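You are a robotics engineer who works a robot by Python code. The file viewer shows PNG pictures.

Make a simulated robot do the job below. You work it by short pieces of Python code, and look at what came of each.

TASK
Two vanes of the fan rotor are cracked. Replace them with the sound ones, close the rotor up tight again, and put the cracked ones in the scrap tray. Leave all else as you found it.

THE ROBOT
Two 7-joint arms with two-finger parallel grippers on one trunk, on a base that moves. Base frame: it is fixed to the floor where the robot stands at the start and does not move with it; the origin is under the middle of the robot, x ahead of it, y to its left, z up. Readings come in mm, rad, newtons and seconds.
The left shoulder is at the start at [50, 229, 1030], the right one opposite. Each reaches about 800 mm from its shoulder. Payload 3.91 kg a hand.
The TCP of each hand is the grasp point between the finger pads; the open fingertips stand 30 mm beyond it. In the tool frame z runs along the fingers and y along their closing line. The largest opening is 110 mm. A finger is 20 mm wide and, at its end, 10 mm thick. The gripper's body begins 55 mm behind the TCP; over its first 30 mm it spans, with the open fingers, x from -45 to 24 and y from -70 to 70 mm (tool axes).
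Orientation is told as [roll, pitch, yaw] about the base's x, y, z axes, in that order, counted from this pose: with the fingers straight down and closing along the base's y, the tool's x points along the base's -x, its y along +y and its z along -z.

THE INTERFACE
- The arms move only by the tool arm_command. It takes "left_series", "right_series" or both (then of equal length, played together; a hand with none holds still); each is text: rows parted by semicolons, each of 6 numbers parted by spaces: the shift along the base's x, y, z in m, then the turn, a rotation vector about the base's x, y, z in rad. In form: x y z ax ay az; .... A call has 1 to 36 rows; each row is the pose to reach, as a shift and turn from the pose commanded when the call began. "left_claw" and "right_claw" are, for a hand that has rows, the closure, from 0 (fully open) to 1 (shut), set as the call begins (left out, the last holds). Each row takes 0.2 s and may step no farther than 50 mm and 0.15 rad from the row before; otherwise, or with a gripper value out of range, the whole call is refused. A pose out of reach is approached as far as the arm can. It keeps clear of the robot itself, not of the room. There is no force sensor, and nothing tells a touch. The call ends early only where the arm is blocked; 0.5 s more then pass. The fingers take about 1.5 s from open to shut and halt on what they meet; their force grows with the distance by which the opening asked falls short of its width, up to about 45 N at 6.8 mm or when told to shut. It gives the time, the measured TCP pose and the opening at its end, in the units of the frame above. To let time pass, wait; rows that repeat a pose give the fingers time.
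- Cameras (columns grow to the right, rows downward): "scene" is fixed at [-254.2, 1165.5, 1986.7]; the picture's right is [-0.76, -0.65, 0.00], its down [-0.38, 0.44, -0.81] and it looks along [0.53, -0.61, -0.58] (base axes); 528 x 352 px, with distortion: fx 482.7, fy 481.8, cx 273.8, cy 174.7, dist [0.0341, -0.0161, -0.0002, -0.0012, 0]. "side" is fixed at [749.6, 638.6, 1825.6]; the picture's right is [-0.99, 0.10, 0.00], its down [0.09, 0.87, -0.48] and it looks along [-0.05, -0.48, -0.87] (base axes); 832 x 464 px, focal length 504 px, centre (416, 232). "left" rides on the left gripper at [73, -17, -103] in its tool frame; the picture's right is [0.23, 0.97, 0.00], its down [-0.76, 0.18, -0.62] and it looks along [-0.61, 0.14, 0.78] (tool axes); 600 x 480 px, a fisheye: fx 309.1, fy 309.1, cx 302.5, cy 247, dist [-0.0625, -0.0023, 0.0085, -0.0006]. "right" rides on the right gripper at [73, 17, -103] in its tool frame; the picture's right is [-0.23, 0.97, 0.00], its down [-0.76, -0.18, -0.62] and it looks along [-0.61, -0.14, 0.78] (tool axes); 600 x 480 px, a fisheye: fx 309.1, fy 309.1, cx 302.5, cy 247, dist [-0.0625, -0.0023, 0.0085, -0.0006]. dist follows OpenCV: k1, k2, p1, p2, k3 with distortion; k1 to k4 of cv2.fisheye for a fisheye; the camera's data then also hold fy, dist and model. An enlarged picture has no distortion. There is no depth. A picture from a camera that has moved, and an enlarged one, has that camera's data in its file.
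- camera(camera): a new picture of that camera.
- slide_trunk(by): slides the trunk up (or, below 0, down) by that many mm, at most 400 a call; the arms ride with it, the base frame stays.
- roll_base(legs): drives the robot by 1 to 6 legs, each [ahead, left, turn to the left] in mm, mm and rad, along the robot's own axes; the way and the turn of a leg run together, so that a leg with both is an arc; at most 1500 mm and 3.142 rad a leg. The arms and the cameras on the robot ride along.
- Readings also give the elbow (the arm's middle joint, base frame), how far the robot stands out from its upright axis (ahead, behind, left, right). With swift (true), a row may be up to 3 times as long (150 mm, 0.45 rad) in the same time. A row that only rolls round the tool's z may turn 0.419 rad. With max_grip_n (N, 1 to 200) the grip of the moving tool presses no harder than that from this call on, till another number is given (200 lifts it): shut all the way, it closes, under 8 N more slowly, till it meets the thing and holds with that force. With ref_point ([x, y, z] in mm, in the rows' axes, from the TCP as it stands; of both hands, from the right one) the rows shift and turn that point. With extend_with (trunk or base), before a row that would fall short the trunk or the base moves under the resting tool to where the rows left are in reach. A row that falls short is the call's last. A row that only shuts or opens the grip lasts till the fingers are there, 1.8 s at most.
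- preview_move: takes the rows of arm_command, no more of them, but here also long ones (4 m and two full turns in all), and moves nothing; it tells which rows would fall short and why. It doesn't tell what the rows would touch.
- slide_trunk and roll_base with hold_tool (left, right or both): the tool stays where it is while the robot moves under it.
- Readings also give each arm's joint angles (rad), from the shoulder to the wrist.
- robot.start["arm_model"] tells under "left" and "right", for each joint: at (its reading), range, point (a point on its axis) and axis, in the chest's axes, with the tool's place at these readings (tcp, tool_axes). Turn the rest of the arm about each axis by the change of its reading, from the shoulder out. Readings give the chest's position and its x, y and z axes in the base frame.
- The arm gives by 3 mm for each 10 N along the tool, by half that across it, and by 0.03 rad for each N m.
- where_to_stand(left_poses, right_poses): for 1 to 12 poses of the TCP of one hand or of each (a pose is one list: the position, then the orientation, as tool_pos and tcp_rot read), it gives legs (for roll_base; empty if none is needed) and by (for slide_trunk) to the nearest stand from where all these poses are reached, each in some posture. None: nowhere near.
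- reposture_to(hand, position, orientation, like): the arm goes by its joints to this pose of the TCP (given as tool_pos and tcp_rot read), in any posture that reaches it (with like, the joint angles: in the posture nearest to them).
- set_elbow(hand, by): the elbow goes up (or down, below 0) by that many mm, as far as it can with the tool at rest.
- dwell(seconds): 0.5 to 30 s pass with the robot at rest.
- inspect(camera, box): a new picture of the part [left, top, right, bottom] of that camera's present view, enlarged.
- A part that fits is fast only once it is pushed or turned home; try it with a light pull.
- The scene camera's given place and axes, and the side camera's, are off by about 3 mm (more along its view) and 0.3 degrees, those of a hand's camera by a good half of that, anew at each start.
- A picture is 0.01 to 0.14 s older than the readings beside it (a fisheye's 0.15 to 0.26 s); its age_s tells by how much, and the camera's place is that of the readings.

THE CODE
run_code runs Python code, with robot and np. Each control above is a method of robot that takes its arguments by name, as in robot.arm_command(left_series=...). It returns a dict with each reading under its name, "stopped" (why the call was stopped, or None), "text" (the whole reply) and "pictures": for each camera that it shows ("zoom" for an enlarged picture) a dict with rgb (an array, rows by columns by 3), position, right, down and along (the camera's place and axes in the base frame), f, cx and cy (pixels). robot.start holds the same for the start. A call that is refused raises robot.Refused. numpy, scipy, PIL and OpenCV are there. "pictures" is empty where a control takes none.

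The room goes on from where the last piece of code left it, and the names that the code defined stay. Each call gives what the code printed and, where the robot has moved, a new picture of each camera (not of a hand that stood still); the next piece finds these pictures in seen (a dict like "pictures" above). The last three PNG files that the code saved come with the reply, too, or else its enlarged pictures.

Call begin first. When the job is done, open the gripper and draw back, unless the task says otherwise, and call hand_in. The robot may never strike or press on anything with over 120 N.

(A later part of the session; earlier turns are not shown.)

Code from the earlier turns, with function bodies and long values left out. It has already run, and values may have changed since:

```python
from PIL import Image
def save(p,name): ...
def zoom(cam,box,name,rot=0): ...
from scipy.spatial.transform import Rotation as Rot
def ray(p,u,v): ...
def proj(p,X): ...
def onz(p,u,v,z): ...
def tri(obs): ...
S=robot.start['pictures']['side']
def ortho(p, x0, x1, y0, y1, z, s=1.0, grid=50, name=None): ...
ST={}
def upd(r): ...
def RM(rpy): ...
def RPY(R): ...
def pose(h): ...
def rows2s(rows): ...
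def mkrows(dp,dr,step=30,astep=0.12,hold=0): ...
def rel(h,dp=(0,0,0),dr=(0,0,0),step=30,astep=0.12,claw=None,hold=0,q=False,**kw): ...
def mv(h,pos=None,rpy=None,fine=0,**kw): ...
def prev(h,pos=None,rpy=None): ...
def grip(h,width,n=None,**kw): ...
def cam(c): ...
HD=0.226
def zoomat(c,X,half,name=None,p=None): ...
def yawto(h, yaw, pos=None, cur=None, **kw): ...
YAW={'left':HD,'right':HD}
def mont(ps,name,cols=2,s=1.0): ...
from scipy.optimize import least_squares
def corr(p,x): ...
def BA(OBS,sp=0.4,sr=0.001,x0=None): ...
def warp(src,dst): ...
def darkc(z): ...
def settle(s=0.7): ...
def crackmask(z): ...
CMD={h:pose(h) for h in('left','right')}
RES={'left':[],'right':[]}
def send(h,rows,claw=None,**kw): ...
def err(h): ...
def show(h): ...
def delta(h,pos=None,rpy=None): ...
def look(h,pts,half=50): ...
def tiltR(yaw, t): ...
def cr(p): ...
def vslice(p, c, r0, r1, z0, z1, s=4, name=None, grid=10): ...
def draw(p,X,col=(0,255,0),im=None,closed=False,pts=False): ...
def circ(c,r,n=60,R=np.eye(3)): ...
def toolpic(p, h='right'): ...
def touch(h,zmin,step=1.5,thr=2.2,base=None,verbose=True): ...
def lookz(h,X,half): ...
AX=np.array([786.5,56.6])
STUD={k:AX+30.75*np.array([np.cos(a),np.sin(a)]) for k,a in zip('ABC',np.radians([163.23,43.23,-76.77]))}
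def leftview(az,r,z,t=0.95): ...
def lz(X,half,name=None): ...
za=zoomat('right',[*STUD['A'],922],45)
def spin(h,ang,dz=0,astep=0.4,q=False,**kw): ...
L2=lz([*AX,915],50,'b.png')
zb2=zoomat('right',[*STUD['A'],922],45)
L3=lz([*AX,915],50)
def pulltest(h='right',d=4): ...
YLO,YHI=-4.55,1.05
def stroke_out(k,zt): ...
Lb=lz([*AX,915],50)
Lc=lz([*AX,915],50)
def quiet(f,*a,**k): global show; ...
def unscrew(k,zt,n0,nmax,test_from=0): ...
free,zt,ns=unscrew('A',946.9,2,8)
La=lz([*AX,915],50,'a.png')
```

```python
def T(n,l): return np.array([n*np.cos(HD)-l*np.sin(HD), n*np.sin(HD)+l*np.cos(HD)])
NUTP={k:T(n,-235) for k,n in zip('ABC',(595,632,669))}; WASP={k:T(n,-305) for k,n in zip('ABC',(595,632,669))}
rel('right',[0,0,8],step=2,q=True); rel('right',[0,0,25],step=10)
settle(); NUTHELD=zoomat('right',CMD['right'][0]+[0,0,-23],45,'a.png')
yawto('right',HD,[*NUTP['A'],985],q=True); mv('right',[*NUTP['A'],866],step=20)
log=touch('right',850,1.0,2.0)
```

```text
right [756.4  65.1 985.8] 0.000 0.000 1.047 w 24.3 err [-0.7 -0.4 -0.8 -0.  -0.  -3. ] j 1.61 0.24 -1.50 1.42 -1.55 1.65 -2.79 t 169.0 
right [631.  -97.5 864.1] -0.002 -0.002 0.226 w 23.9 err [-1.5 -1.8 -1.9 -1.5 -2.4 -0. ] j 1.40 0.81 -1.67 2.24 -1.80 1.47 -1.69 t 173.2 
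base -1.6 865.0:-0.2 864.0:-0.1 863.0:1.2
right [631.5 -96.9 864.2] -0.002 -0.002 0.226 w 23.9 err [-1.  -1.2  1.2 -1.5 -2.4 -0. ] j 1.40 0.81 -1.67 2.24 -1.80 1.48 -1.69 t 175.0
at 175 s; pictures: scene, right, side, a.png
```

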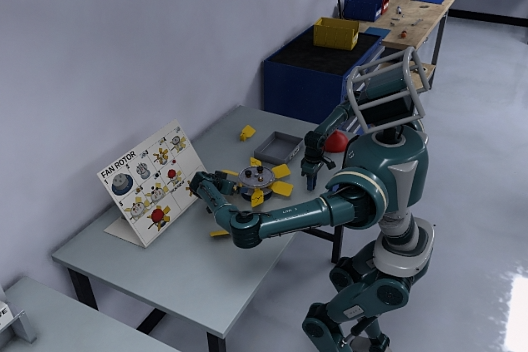

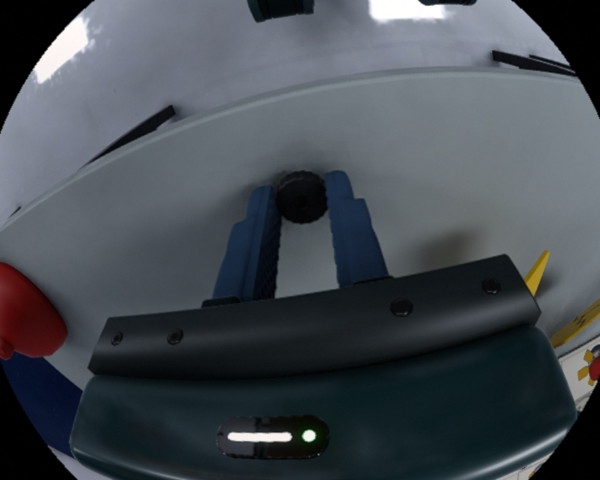

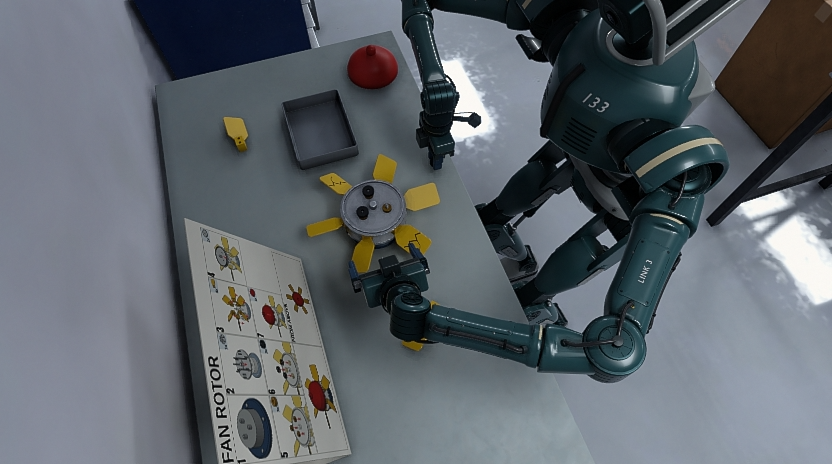

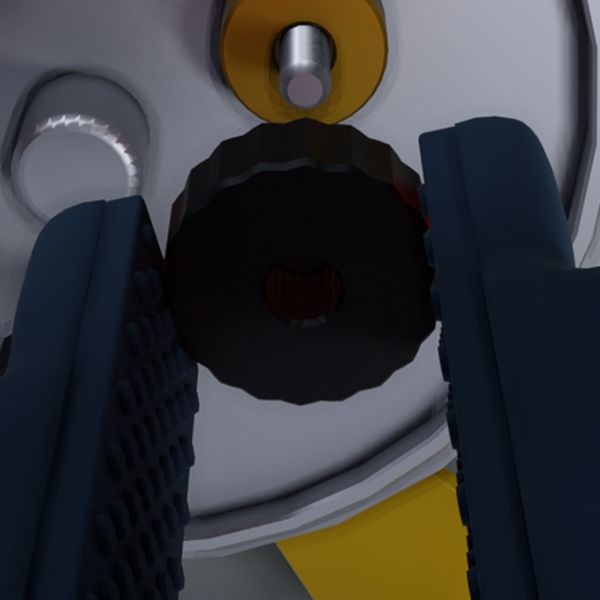

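```python
def touch(h,zmin,step=1.0,thr=3.0,base=0.0,verbose=True):
    log=[]; hit=False
    while CMD[h][0][2]-step>=zmin-1e-6:
        r=rel(h,[0,0,-step],q=True); e=err(h); log.append((CMD[h][0][2],float(e[2])))
        if r['stopped']: break
        if len(log)>1 and log[-1][1]-base>thr and log[-2][1]-base>thr-1.6: hit=True; break
    if verbose: print(' '.join('%.1f:%.1f'%l for l in log))
    zc=np.mean([a+b for a,b in log[-2:]])-base if hit else None
    print('contact at',zc); return zc
zc=touch('right',850)
```

```text
862.0:0.6 861.0:1.1 860.0:1.2 859.0:1.5 858.0:0.7 857.0:0.9 856.0:1.7 855.0:2.7 854.0:3.7
contact at 857.7
at 179 s; pictures: scene, right, side
```

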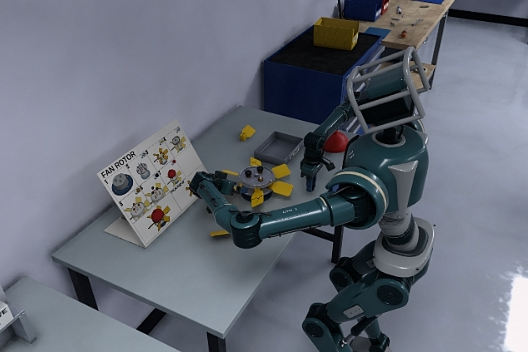

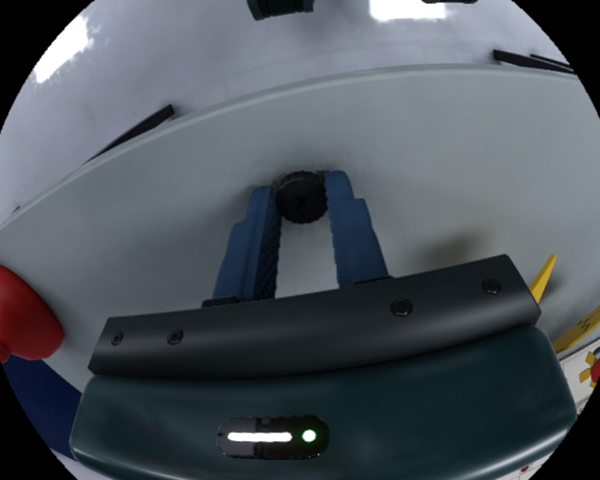

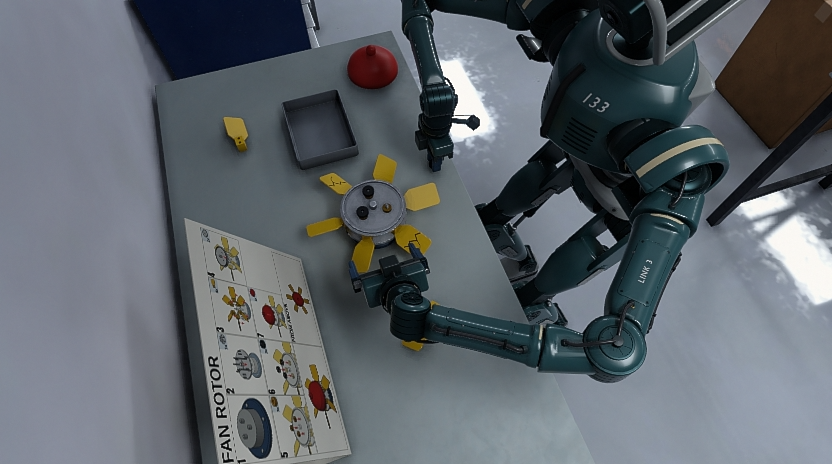

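```python
mv('right',[*NUTP['A'],857.2]); grip('right',38); rel('right',[0,0,30],step=10,q=True); settle()
zoomat('right',[*NUTP['A'],835],45,'a.png')
print(np.mean(RES['right'],0))
OFF=np.array([-0.7,-0.2,0.2]); CMD['right']=(CMD['right'][0]+OFF,CMD['right'][1])
for k in 'A': NUTP[k]=NUTP[k]+OFF[:2]
mv('right',[*NUTP['A'],985],q=True)
yawto('right',YLO,[*STUD['B'],985],astep=0.14,claw=1-34/110); mv('right',[*STUD['B'],960],q=True); mv('right',[*STUD['B'],945.3],step=8); settle()
zoomat('right',[*STUD['B'],922],45,'b.png')
```

```text
right [632.7 -96.4 859.5] -0.001 -0.002 0.227 w 23.9 err [ 0.2 -0.7  2.3 -0.5 -2.2  1. ] j 1.39 0.80 -1.68 2.23 -1.82 1.47 -1.70 t 179.9 
right [632.8 -96.4 859.6] -0.001 -0.002 0.227 w 37.7 err [ 0.3 -0.7  2.4 -0.5 -2.2  1. ] j 1.39 0.80 -1.68 2.23 -1.82 1.47 -1.70 t 180.6 
[-0.4  0.2 -0.1 -0.1 -0.3 -1. ]
right [808.7  77.7 986.1] 0.002 -0.003 1.725 w 34.0 err [-0.2  0.   1.1  2.6  2.4 -8.2] j 1.71 0.14 -1.65 1.11 -1.41 1.58 2.61 t 191.7 
right [810.   80.  946.4] 0.001 -0.003 1.730 w 34.0 err [ 1.1  2.3  1.1  2.8  1.5 -3.2] j 1.65 0.14 -1.69 1.12 -1.45 1.51 2.61 t 193.1
at 194 s; pictures: scene, right, side, a.png, b.png
```

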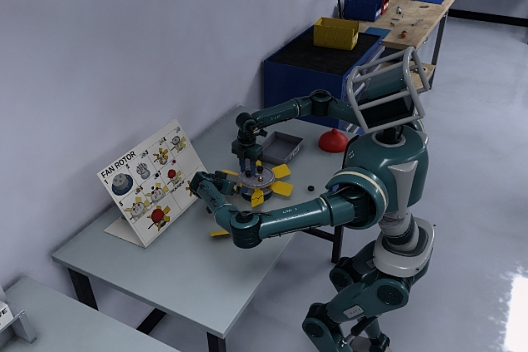

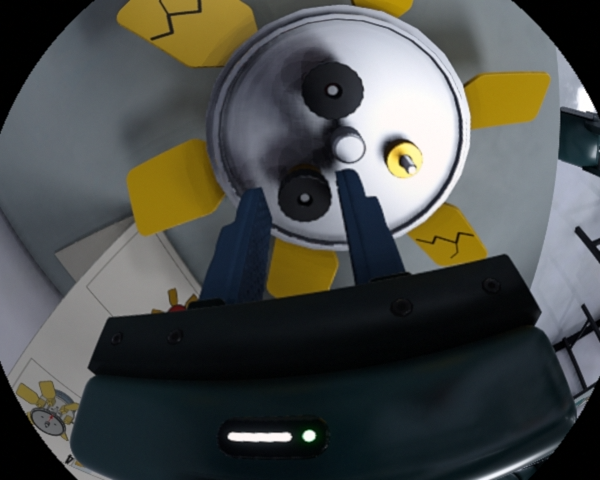

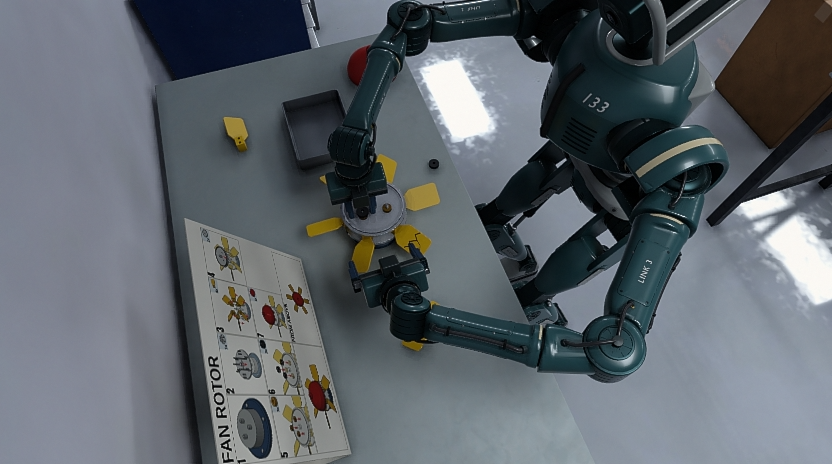

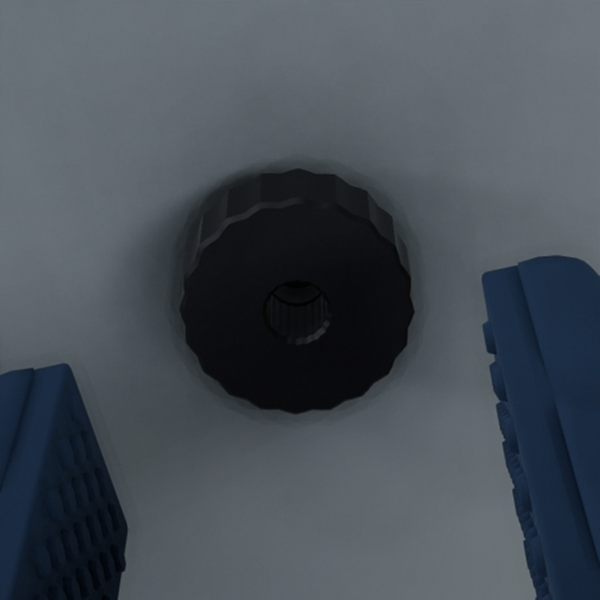

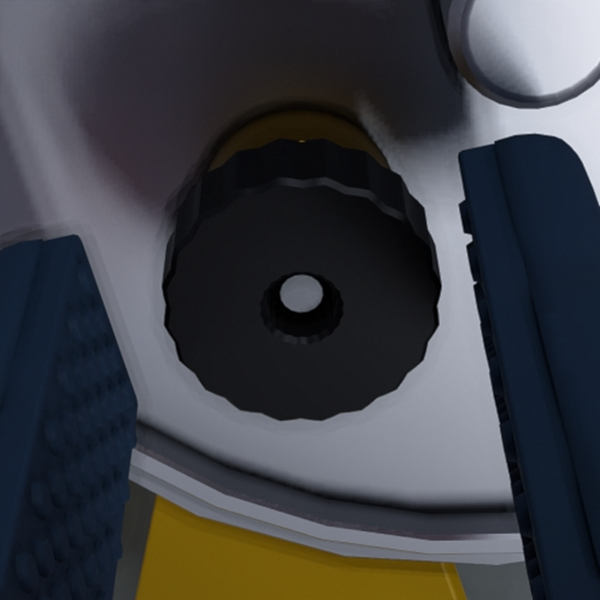

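```python
YLO,YHI=-4.6,0.9
def unscrew2(k):
    zt=945.3; tot=0
    for i in range(4):
        quiet(grip,'right',34); spin('right',YLO-YAW['right'],q=True)
        mv('right',[*STUD[k],zt],[0,0,YLO],q=True); quiet(grip,'right',0)
        if i==0: spin('right',0.5,dz=0.08,astep=0.1,q=True)
        a=YHI-YAW['right']; spin('right',a,dz=a/6.283,astep=0.35,q=True); zt+=5.5/6.283; tot+=5.5
        print(i,err('right'),ST['right_grip_width'],ST['right_joint angles'][6])
        if ST['stopped']: return False
    quiet(grip,'right',34); spin('right',YLO-YAW['right'],q=True)
    mv('right',[*STUD[k],zt],[0,0,YLO],q=True); quiet(grip,'right',0)
    for j in range(6):
        d=pulltest(); print('turns %.2f pull %.1f'%(tot/6.283,d))
        if d>2.4: return True
        rel('right',[0,0,-4],step=2,q=True)
        if j<5: spin('right',1.1,dz=1.1/6.283,astep=0.3,q=True); tot+=1.1
    return False
print(unscrew2('B')); settle(); show('right'); lz([*AX,915],50,'a.png')
```

```text
0 [-1.2  0.5  1.   4.2  0.5 -3. ] 24.5 -2.831
1 [-0.6 -1.6  0.  -1.   2.   3. ] 24.5 -2.84
2 [-1.1 -0.2  1.5  0.5  2.2  3. ] 24.5 -2.838
3 [-1.6 -0.1 -0.3 -1.7 -3.8 -5. ] 24.3 -2.824
turns 3.50 pull 1.3
turns 3.68 pull 2.2
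turns 3.85 pull 0.4
turns 4.03 pull 3.9
True
right [808.   78.1 954.1] -0.002 0.002 -1.299 w 24.1 err [-0.9  0.4  0.8  1.4  2.5  1. ] j 1.64 0.14 -1.61 1.12 -1.49 1.58 -0.64 t 245.8
at 246 s; pictures: scene, right, side, a.png
```

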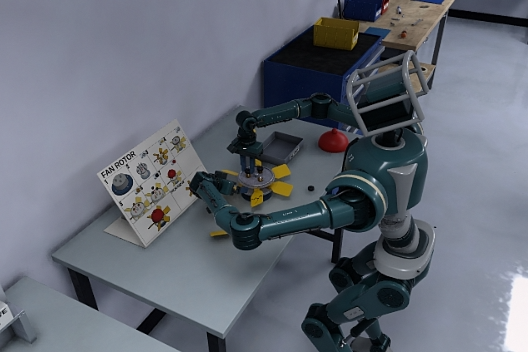

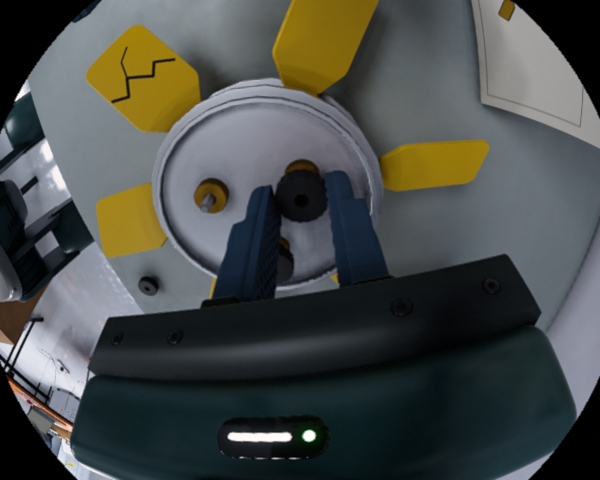

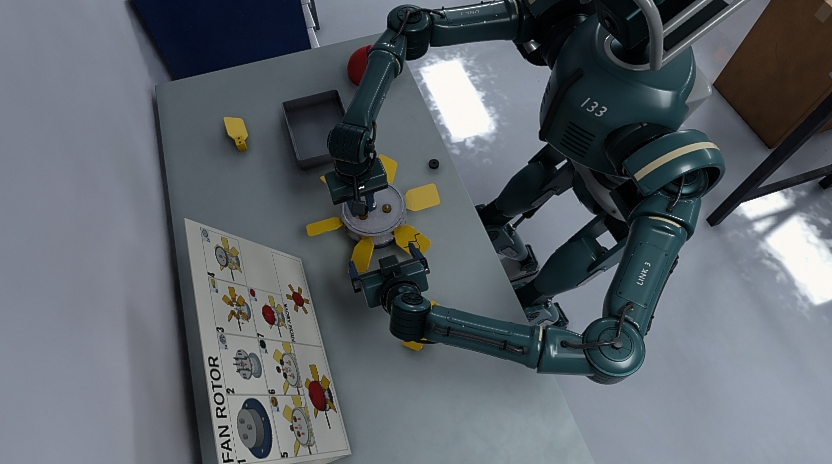

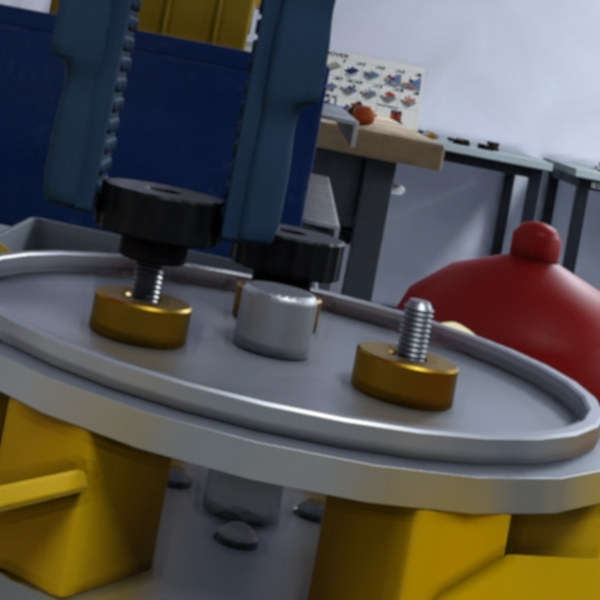

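```python
def putnut(k):
    rel('right',[0,0,8],step=2,q=True); rel('right',[0,0,25],step=10,q=True)
    yawto('right',HD,[*NUTP[k],985],q=True); mv('right',[*NUTP[k],862],step=20,q=True); settle(0.5)
    zc=touch('right',852)
    if zc is None: return False
    mv('right',[*NUTP[k],zc-0.8],q=True); grip('right',36); rel('right',[0,0,30],step=10,q=True); settle()
    zoomat('right',[*NUTP[k],835],60,'a.png'); mv('right',[*NUTP[k],985],q=True); return True
if putnut('B'):
    yawto('right',YLO,[*STUD['C'],985],astep=0.14,claw=1-34/110,q=True); mv('right',[*STUD['C'],960],q=True); mv('right',[*STUD['C'],945.3],step=8); settle()
    zoomat('right',[*STUD['C'],922],45,'b.png')
```

```text
861.0:2.2 860.0:0.9 859.0:0.7 858.0:0.8 857.0:1.7 856.0:1.6 855.0:2.5 854.0:3.5
contact at 857.5
right [668.4 -87.2 858.4] -0.003 -0.001 0.226 w 36.4 err [-0.2  0.2  1.7 -2.7 -1.6 -0. ] j 1.43 0.77 -1.67 2.10 -1.76 1.46 -1.80 t 258.3 
right [794.8  26.4 944.9] 0.002 -0.003 1.681 w 34.0 err [ 1.3 -0.3 -0.4  2.8  2.3 -2.2] j 1.75 0.32 -1.79 1.38 -1.36 1.44 2.71 t 271.0
at 272 s; pictures: scene, right, side, a.png, b.png
```

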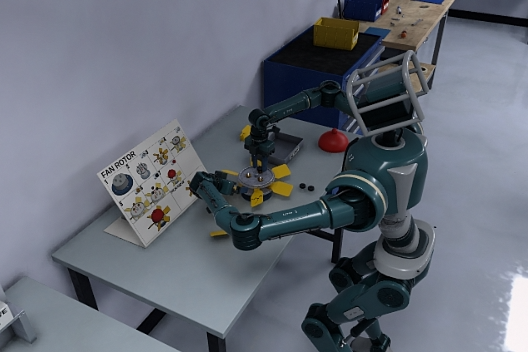

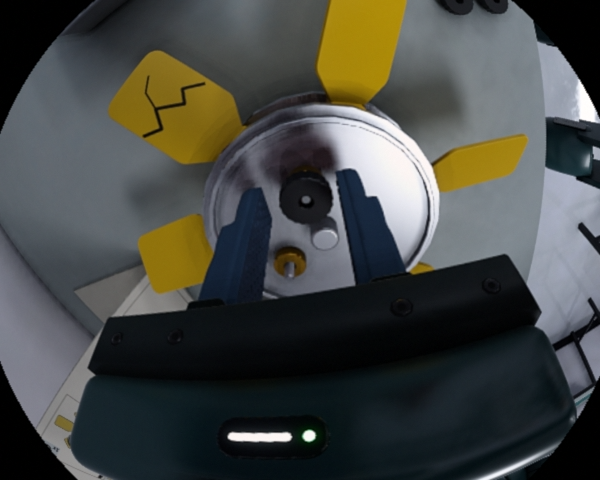

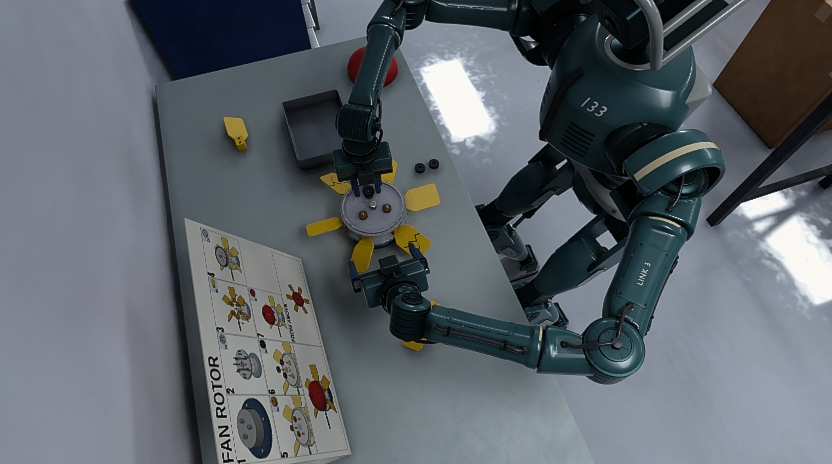

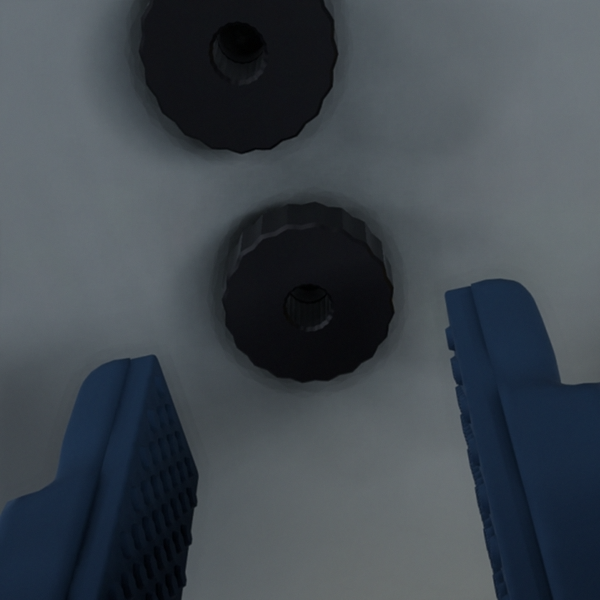

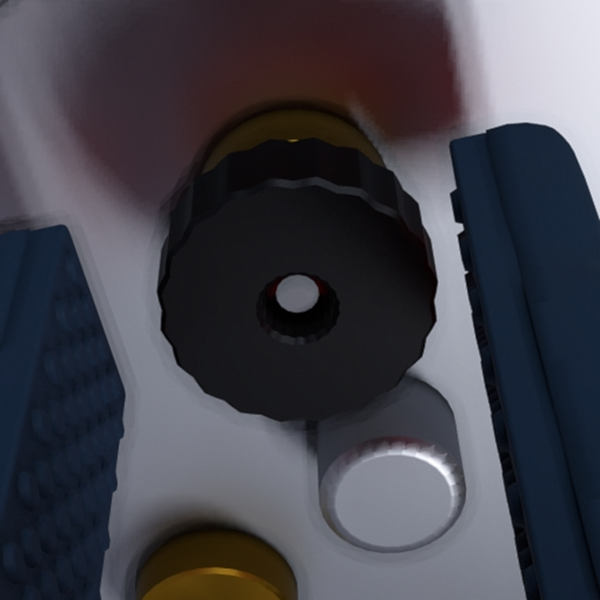

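```python
ok=unscrew2('C'); print(ok)
if ok:
    settle(); lz([*AX,915],50,'b.png'); putnut('C')
```

```text
Traceback (most recent call last):
  File "code37", line 2, in <module>
    ok=unscrew2('C'); print(ok)
  File "code35", line 6, in unscrew2
    quiet(grip,'right',34); spin('right',YLO-YAW['right'],q=True)
                            ~~~~^^^^^^^^^^^^^^^^^^^^^^^^^^^^^^^^^
  File "code28", line 8, in spin
    r=send(h,rows,**kw)
  File "code16", line 8, in send
    r=upd(robot.arm_command(**a,**kw)); ST['last']=r
          ~~~~~~~~~~~~~~~~~^^^^^^^^^^
Refused: series must be text of numbers, spaces and semicolons
at 272 s; pictures: scene, side
```

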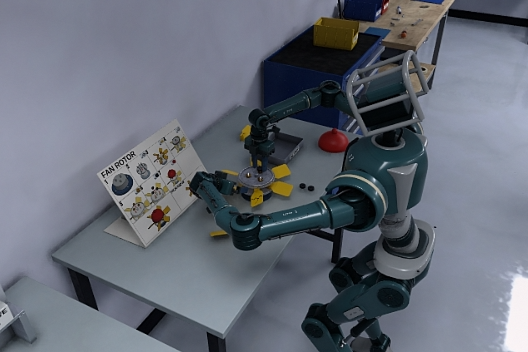

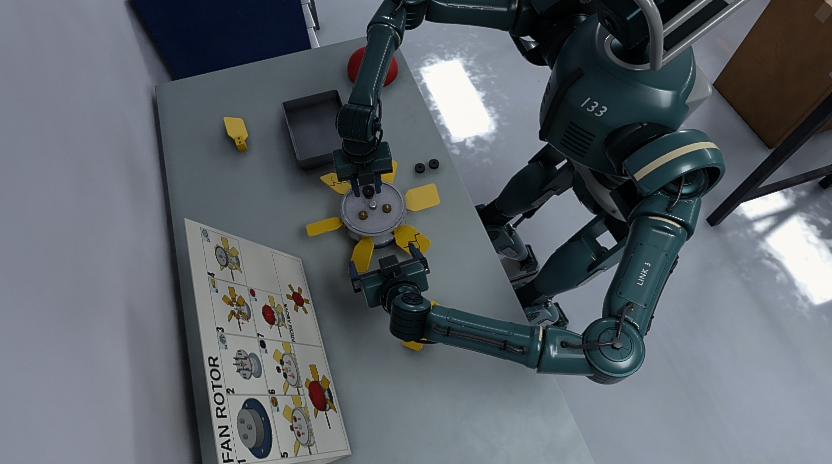

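```python
def spin(h,ang,dz=0,astep=0.4,q=False,**kw):
    n=max(1,int(np.ceil(abs(ang)/astep)))
    rows=[np.r_[0,0,dz*i/n/1000,0,0,ang*i/n] for i in range(1,n+1)]
    r=send(h,rows,**kw)
    if not r['stopped']: YAW[h]+=ang
    if not q or r['stopped']: show(h)
    return r
ok=unscrew2('C'); print(ok)
if ok:
    settle(); lz([*AX,915],50,'b.png'); putnut('C')
```

```text
0 [-0.9 -0.8 -0.2  4.1  1.9 -4. ] 24.6 -2.765
1 [-0.6  1.   1.4  6.6 -1.4  3. ] 24.3 -2.77
2 [-0.1  0.2  0.1  3.3 -3.9  2. ] 24.4 -2.768
3 [-1.2  0.   0.2  4.1 -4.5 -2. ] 24.4 -2.759
turns 3.50 pull 0.2
turns 3.68 pull 1.3
turns 3.85 pull 0.7
turns 4.03 pull 4.7
True
861.0:0.4 860.0:1.5 859.0:0.5 858.0:1.4 857.0:-0.1 856.0:0.9 855.0:1.9 854.0:2.9 853.0:3.9
contact at 856.9
right [704.7 -80.6 856.9] 0.000 -0.003 0.221 w 36.2 err [ 0.1 -1.5  0.8  0.7 -2.9 -5. ] j 1.41 0.73 -1.65 1.95 -1.76 1.45 -1.90 t 335.8
at 339 s; pictures: scene, right, side, b.png, a.png
```

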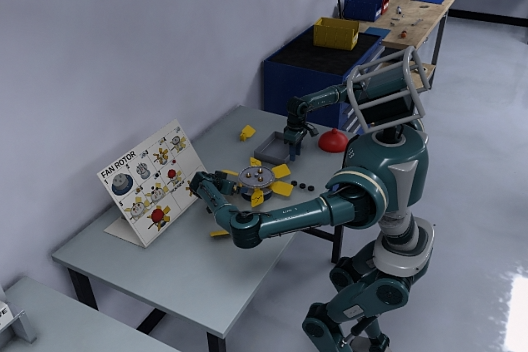

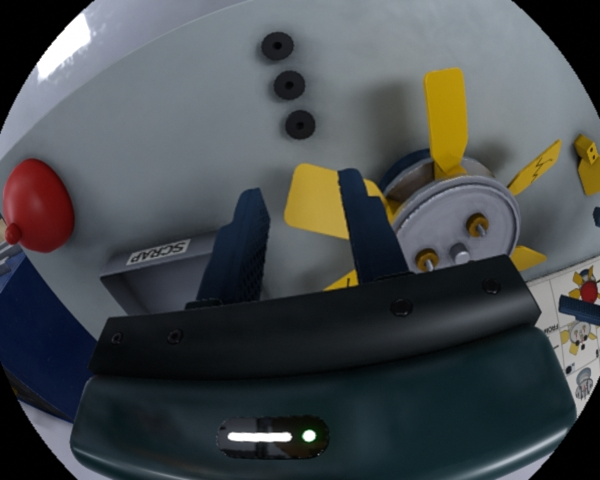

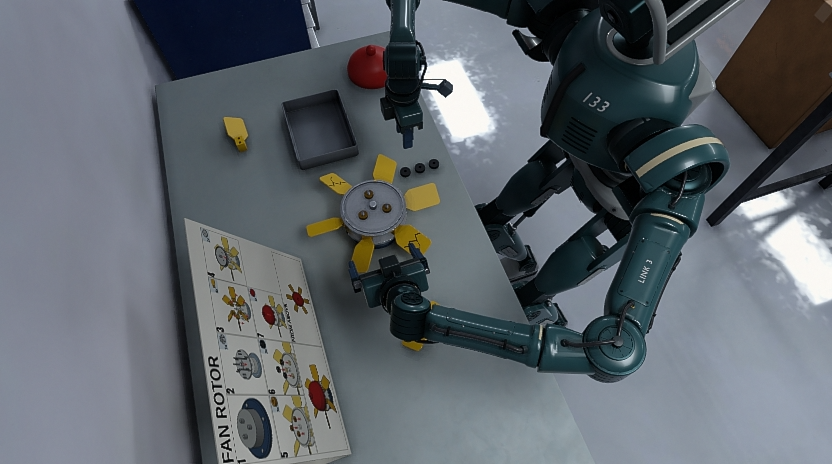

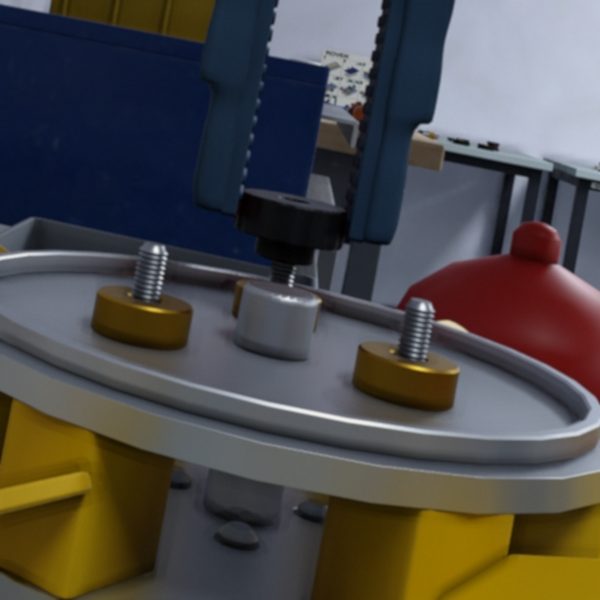

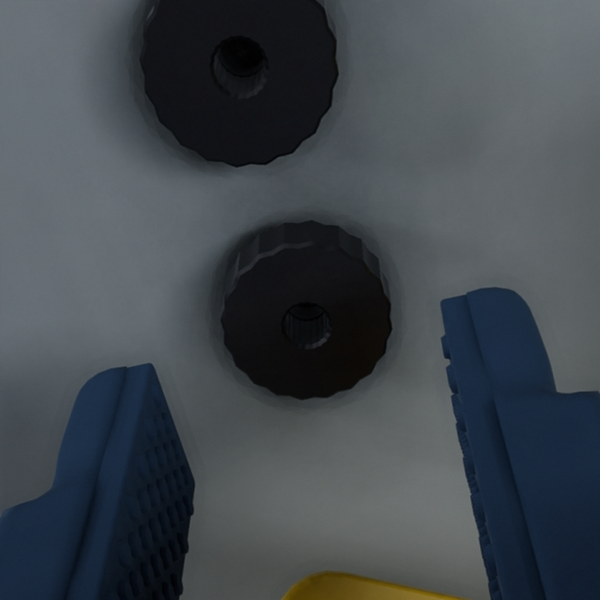

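```python
WY={'A':-0.293,'B':-2.387,'C':-1.34}
yawto('right',WY['A'],[*STUD['A'],985],claw=1-32/110,q=True); mv('right',[*STUD['A'],955],q=True); mv('right',[*STUD['A'],933],step=7); settle()
z=zoomat('right',[*STUD['A'],908],45); zt=toolpic(z)
im=draw(zt,circ([0,0,933-908],10)); im=draw(zt,circ([0,0,933-920.1],2),im=im); Image.fromarray(im).save('a.png')
L=lz([*AX,915],50); vslice(L,STUD['A'],-35,35,890,945,8,'b.png',grid=5)
```

```text
right [755.7  66.2 934.4] -0.001 -0.001 -0.293 w 32.4 err [-1.4  0.7  1.4 -1.2 -0.7 -0. ] j 1.54 0.25 -1.56 1.43 -1.61 1.57 -1.44 t 342.3
at 343 s; pictures: scene, right, side, a.png, b.png
```

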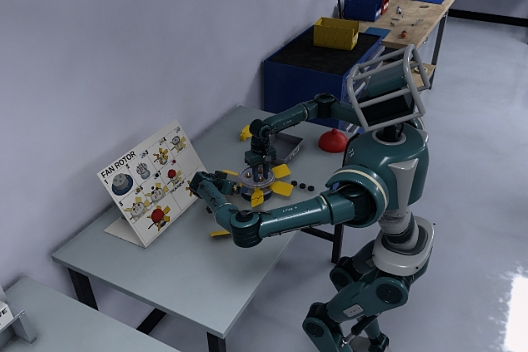

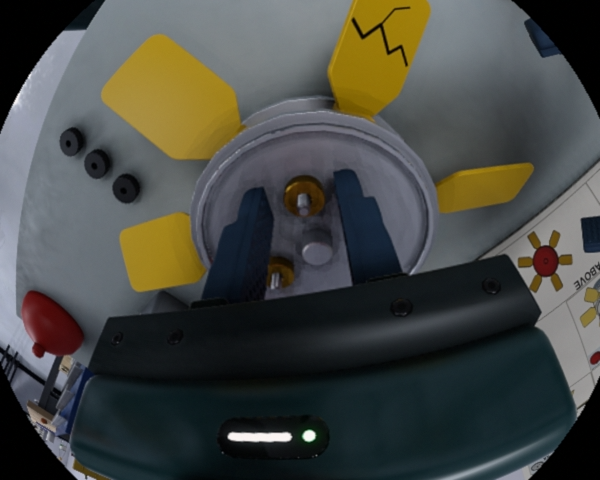

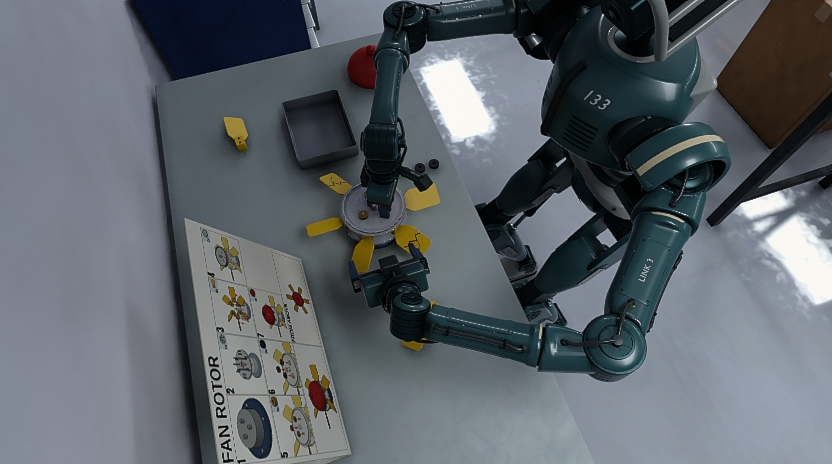

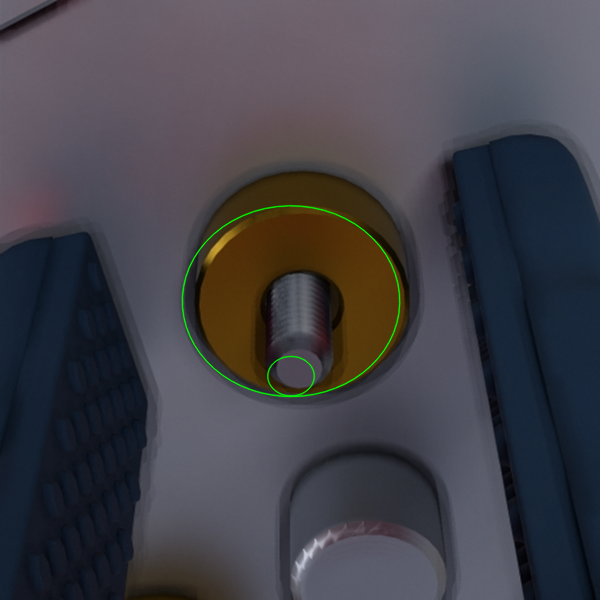

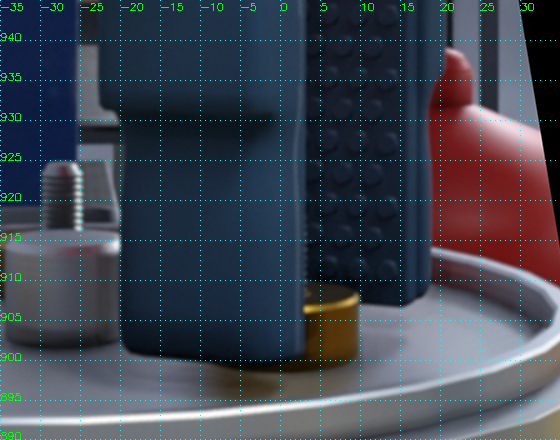

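```python
def takewasher(k):
    mv('right',[*STUD[k],931.7],step=7,q=True); grip('right',0,n=20)
    rel('right',[0,0,22],step=3); rel('right',[0,0,25],step=12,q=True); settle()
    return zoomat('right',CMD['right'][0]+[0,0,-24],45)
def putwasher(k):
    yawto('right',HD,[*WASP[k],980],q=True); mv('right',[*WASP[k],858],step=20,q=True); settle(0.5)
    zc=touch('right',847)
    if zc is None: return None
    mv('right',[*WASP[k],zc-0.8],q=True); WZ[k]=zc; grip('right',32); rel('right',[0,0,30],step=10,q=True); settle()
    z=zoomat('right',[*WASP[k],829],60); mv('right',[*WASP[k],975],q=True); return z
WZ={}
z1=takewasher('A'); z2=putwasher('A'); mont([z1,z2],'a.png')
```

```text
right [756.2  65.5 932.8] -0.001 -0.001 -0.293 w 18.9 err [-0.9  0.   1.1 -1.2 -0.7 -0. ] j 1.53 0.25 -1.56 1.42 -1.61 1.57 -1.45 t 344.8 
right [756.6  66.3 955.2] -0.001 -0.001 -0.293 w 18.9 err [-0.5  0.8  1.5 -1.2 -0.7 -0. ] j 1.57 0.24 -1.54 1.43 -1.58 1.60 -1.44 t 346.7 
857.0:0.3 856.0:0.2 855.0:0.1 854.0:1.1 853.0:1.3 852.0:1.6 851.0:1.0 850.0:1.8 849.0:0.2 848.0:1.2 847.0:2.2
contact at None
Traceback (most recent call last):
  File "code40", line 13, in <module>
    z1=takewasher('A'); z2=putwasher('A'); mont([z1,z2],'a.png')
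                                           ~~~~^^^^^^^^^^^^^^^^^
  File "code8", line 24, in mont
    ims=[np.asarray(p['rgb'] if isinstance(p,dict) else p).astype(np.uint8) for p in ps]
         ~~~~~~~~~~~~~~~~~~~~~~~~~~~~~~~~~~~~~~~~~~~~~~~~~~~~~~~~^^^^^^^^^^
TypeError: int() argument must be a string, a bytes-like object or a real number, not 'NoneType'
at 358 s; pictures: scene, right, side, 505_zoom.png
```

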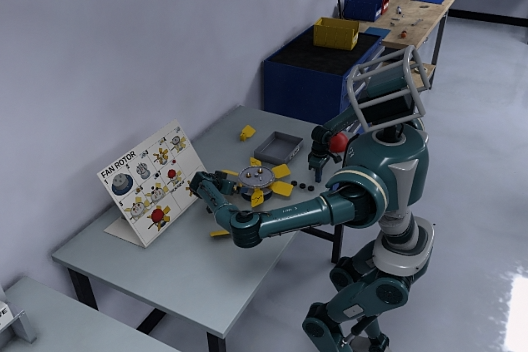

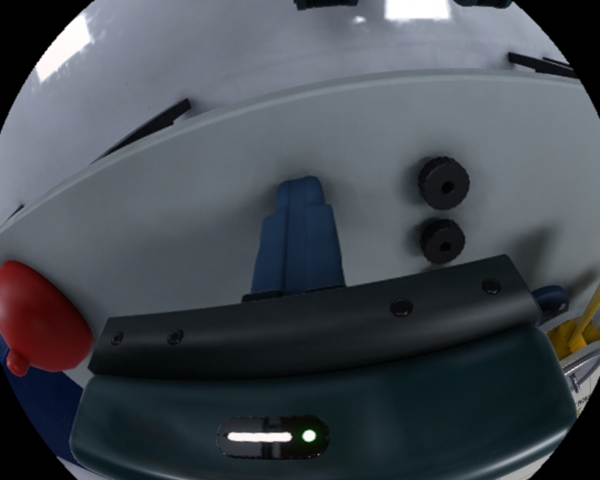

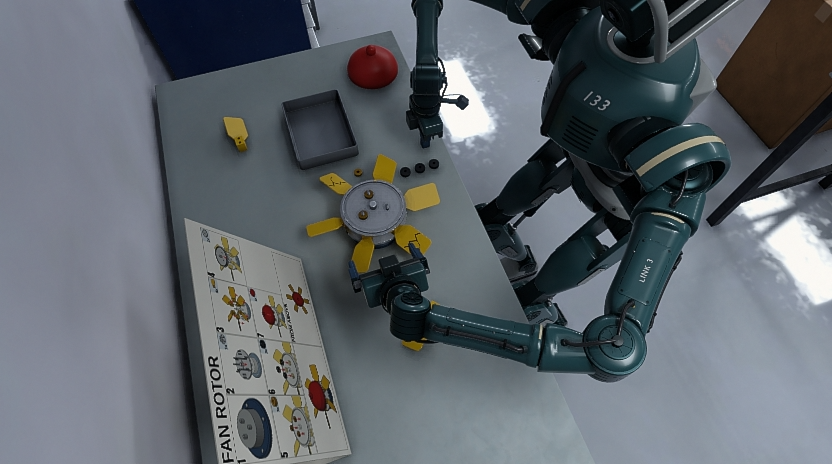

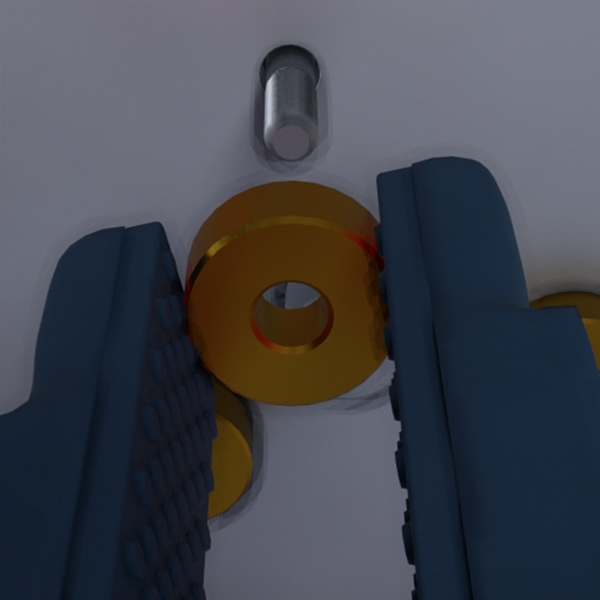

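```python
show('right')
rel('right',[0,0,20],step=10,q=True); mv('right',[*WASP['A'],975],claw=1-34/110)
Xw=onz(S,358,172,826); print(Xw)
zoomat('side',Xw,30,'a.png',p=S)
mv('right',[Xw[0]-5,Xw[1],975],q=True); settle()
zw=zoomat('right',Xw,45,'b.png')
L=lz([*AX,915],50,'c.png')
```

```text
right [ 647.3 -163.7  849.2] -0.001 -0.003 0.227 w 0.0 err [-0.9  0.2  2.2 -0.3 -3.1  1. ] j 1.31 1.05 -1.64 2.26 -1.86 1.43 -1.91 t 358.0 
right [ 645.9 -163.6  975.2] 0.000 -0.004 0.227 w 34.1 err [-2.3  0.3  0.2  0.9 -3.9  1. ] j 1.59 1.07 -1.45 2.31 -1.47 1.66 -1.90 t 360.2 
[814.4 -92.6 826. ]
at 362 s; pictures: scene, right, side, a.png, b.png, c.png
```

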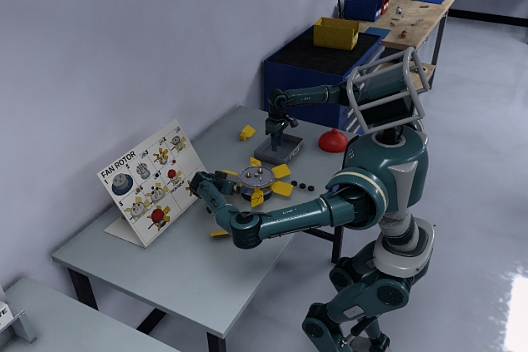

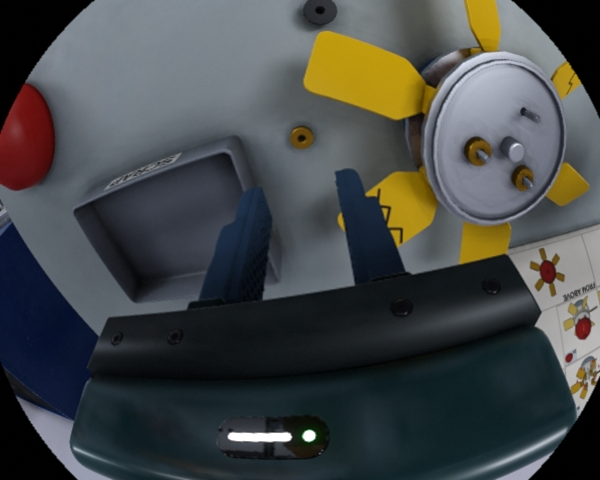

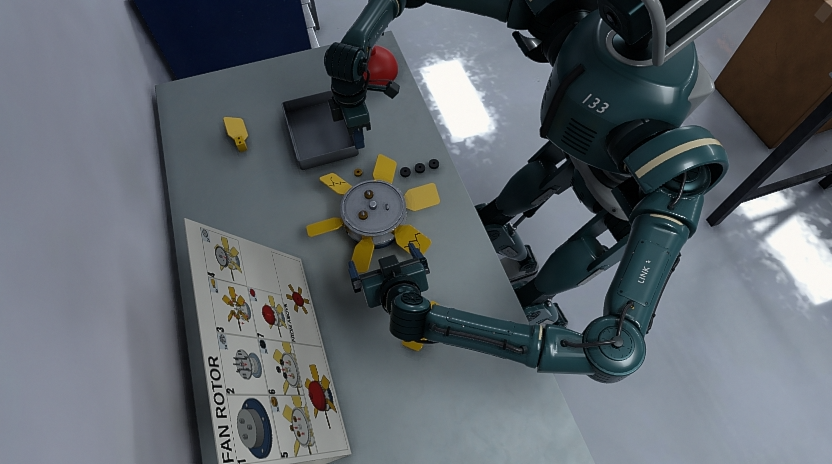

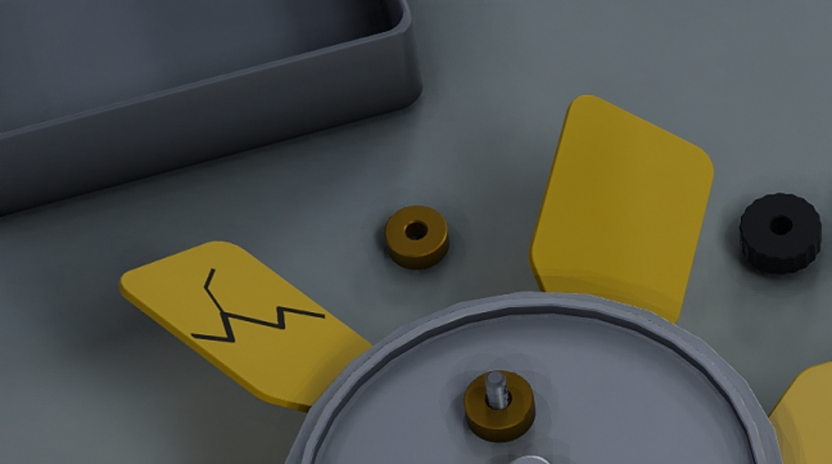

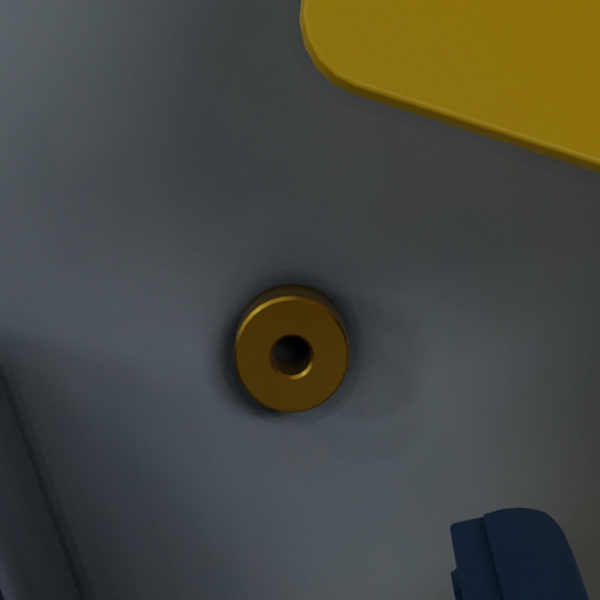

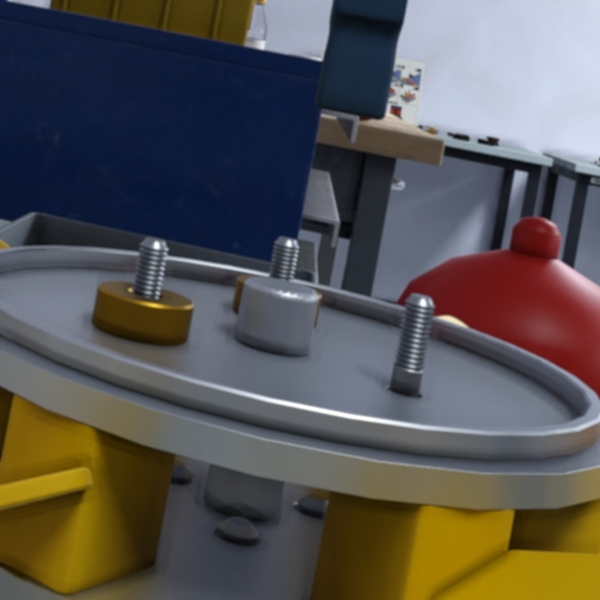

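```python
zt=toolpic(z1)
def fitcirc(p,groups,x0,sig=None):
    # groups: list of (pts, radius, axial offset); pose: centre xyz + tilt rx, ry  (pixel residual to projected circle)
    def f(x):
        R=Rot.from_rotvec([x[3],x[4],0]).as_matrix(); res=[]
        for pts,r,h in groups:
            for u,v in pts:
                o,d=ray(p,u,v); n=R[:,2]; c=x[:3]+h*n; X=o+d*((c-o)@n)/(d@n)
                res.append(np.linalg.norm(X-c)-r)
        return np.array(res)
    s=least_squares(f,x0); return s.x,np.sqrt(np.mean(s.fun**2))
top=[(290,222),(240,234),(205,264),(340,234),(375,270)]
sil=[(290,405),(240,392),(200,352),(340,392),(378,352)]
bot=[(292,181),(250,190),(215,215),(335,190),(365,210)]
x,e=fitcirc(zt,[(top,9.4,0),(sil,9.6,0.2),(bot,10,7.4)],[0,0,24,0,0]); print(x.round(3).tolist(),e)
R=Rot.from_rotvec([x[3],x[4],0]).as_matrix()
im=draw(zt,circ(x[:3],9.4,R=R)); im=draw(zt,circ(x[:3]+7.4*R[:,2],10,R=R),im=im); im=draw(zt,circ(x[:3],3.9,R=R),im=im);im=draw(zt,circ(x[:3]+8*R[:,2],3.4,R=R),im=im)
w=18.9/2
for s in(1,-1): im=draw(zt,[[10,s*w,0],[10,s*w,30],[-10,s*w,30],[-10,s*w,0]],(255,255,0),im)
Image.fromarray(im).save('a.png')
WA=onz(cr(zw),292,356,828.5); print(WA)
```

```text
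[-1.377, -0.489, 26.488, -0.025, -0.051] 0.1546805595916854
[820.7 -93.7 828.5]
at 362 s; pictures: a.png
```

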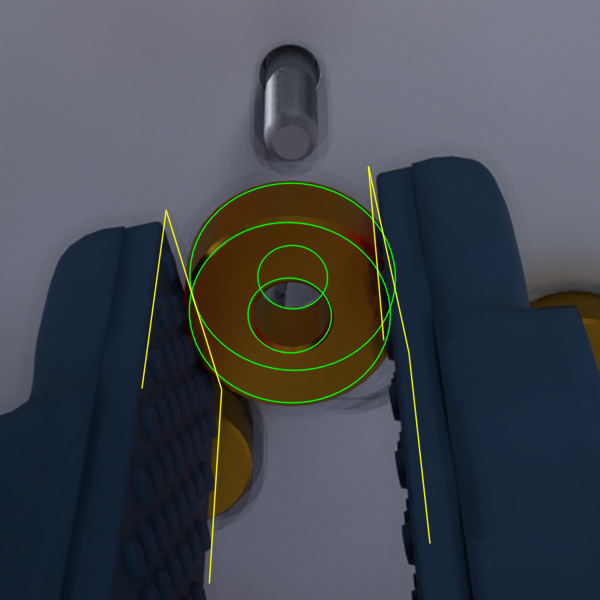

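```python
mv('right',[*STUD['B'],975],q=True); yawto('right',WY['B'],[*STUD['B'],970],claw=1-30/110,q=True); mv('right',[*STUD['B'],950],q=True); mv('right',[*STUD['B'],934],step=6,q=True); settle(0.5)
zc=touch('right',924,1.0,2.4)
L=lz([*AX,915],50); vslice(L,STUD['B'],-35,35,890,945,8,'b.png',grid=5)
```

```text
933.0:1.4 932.0:2.3 931.0:2.7
contact at 934.0
at 372 s; pictures: scene, right, side, b.png
```

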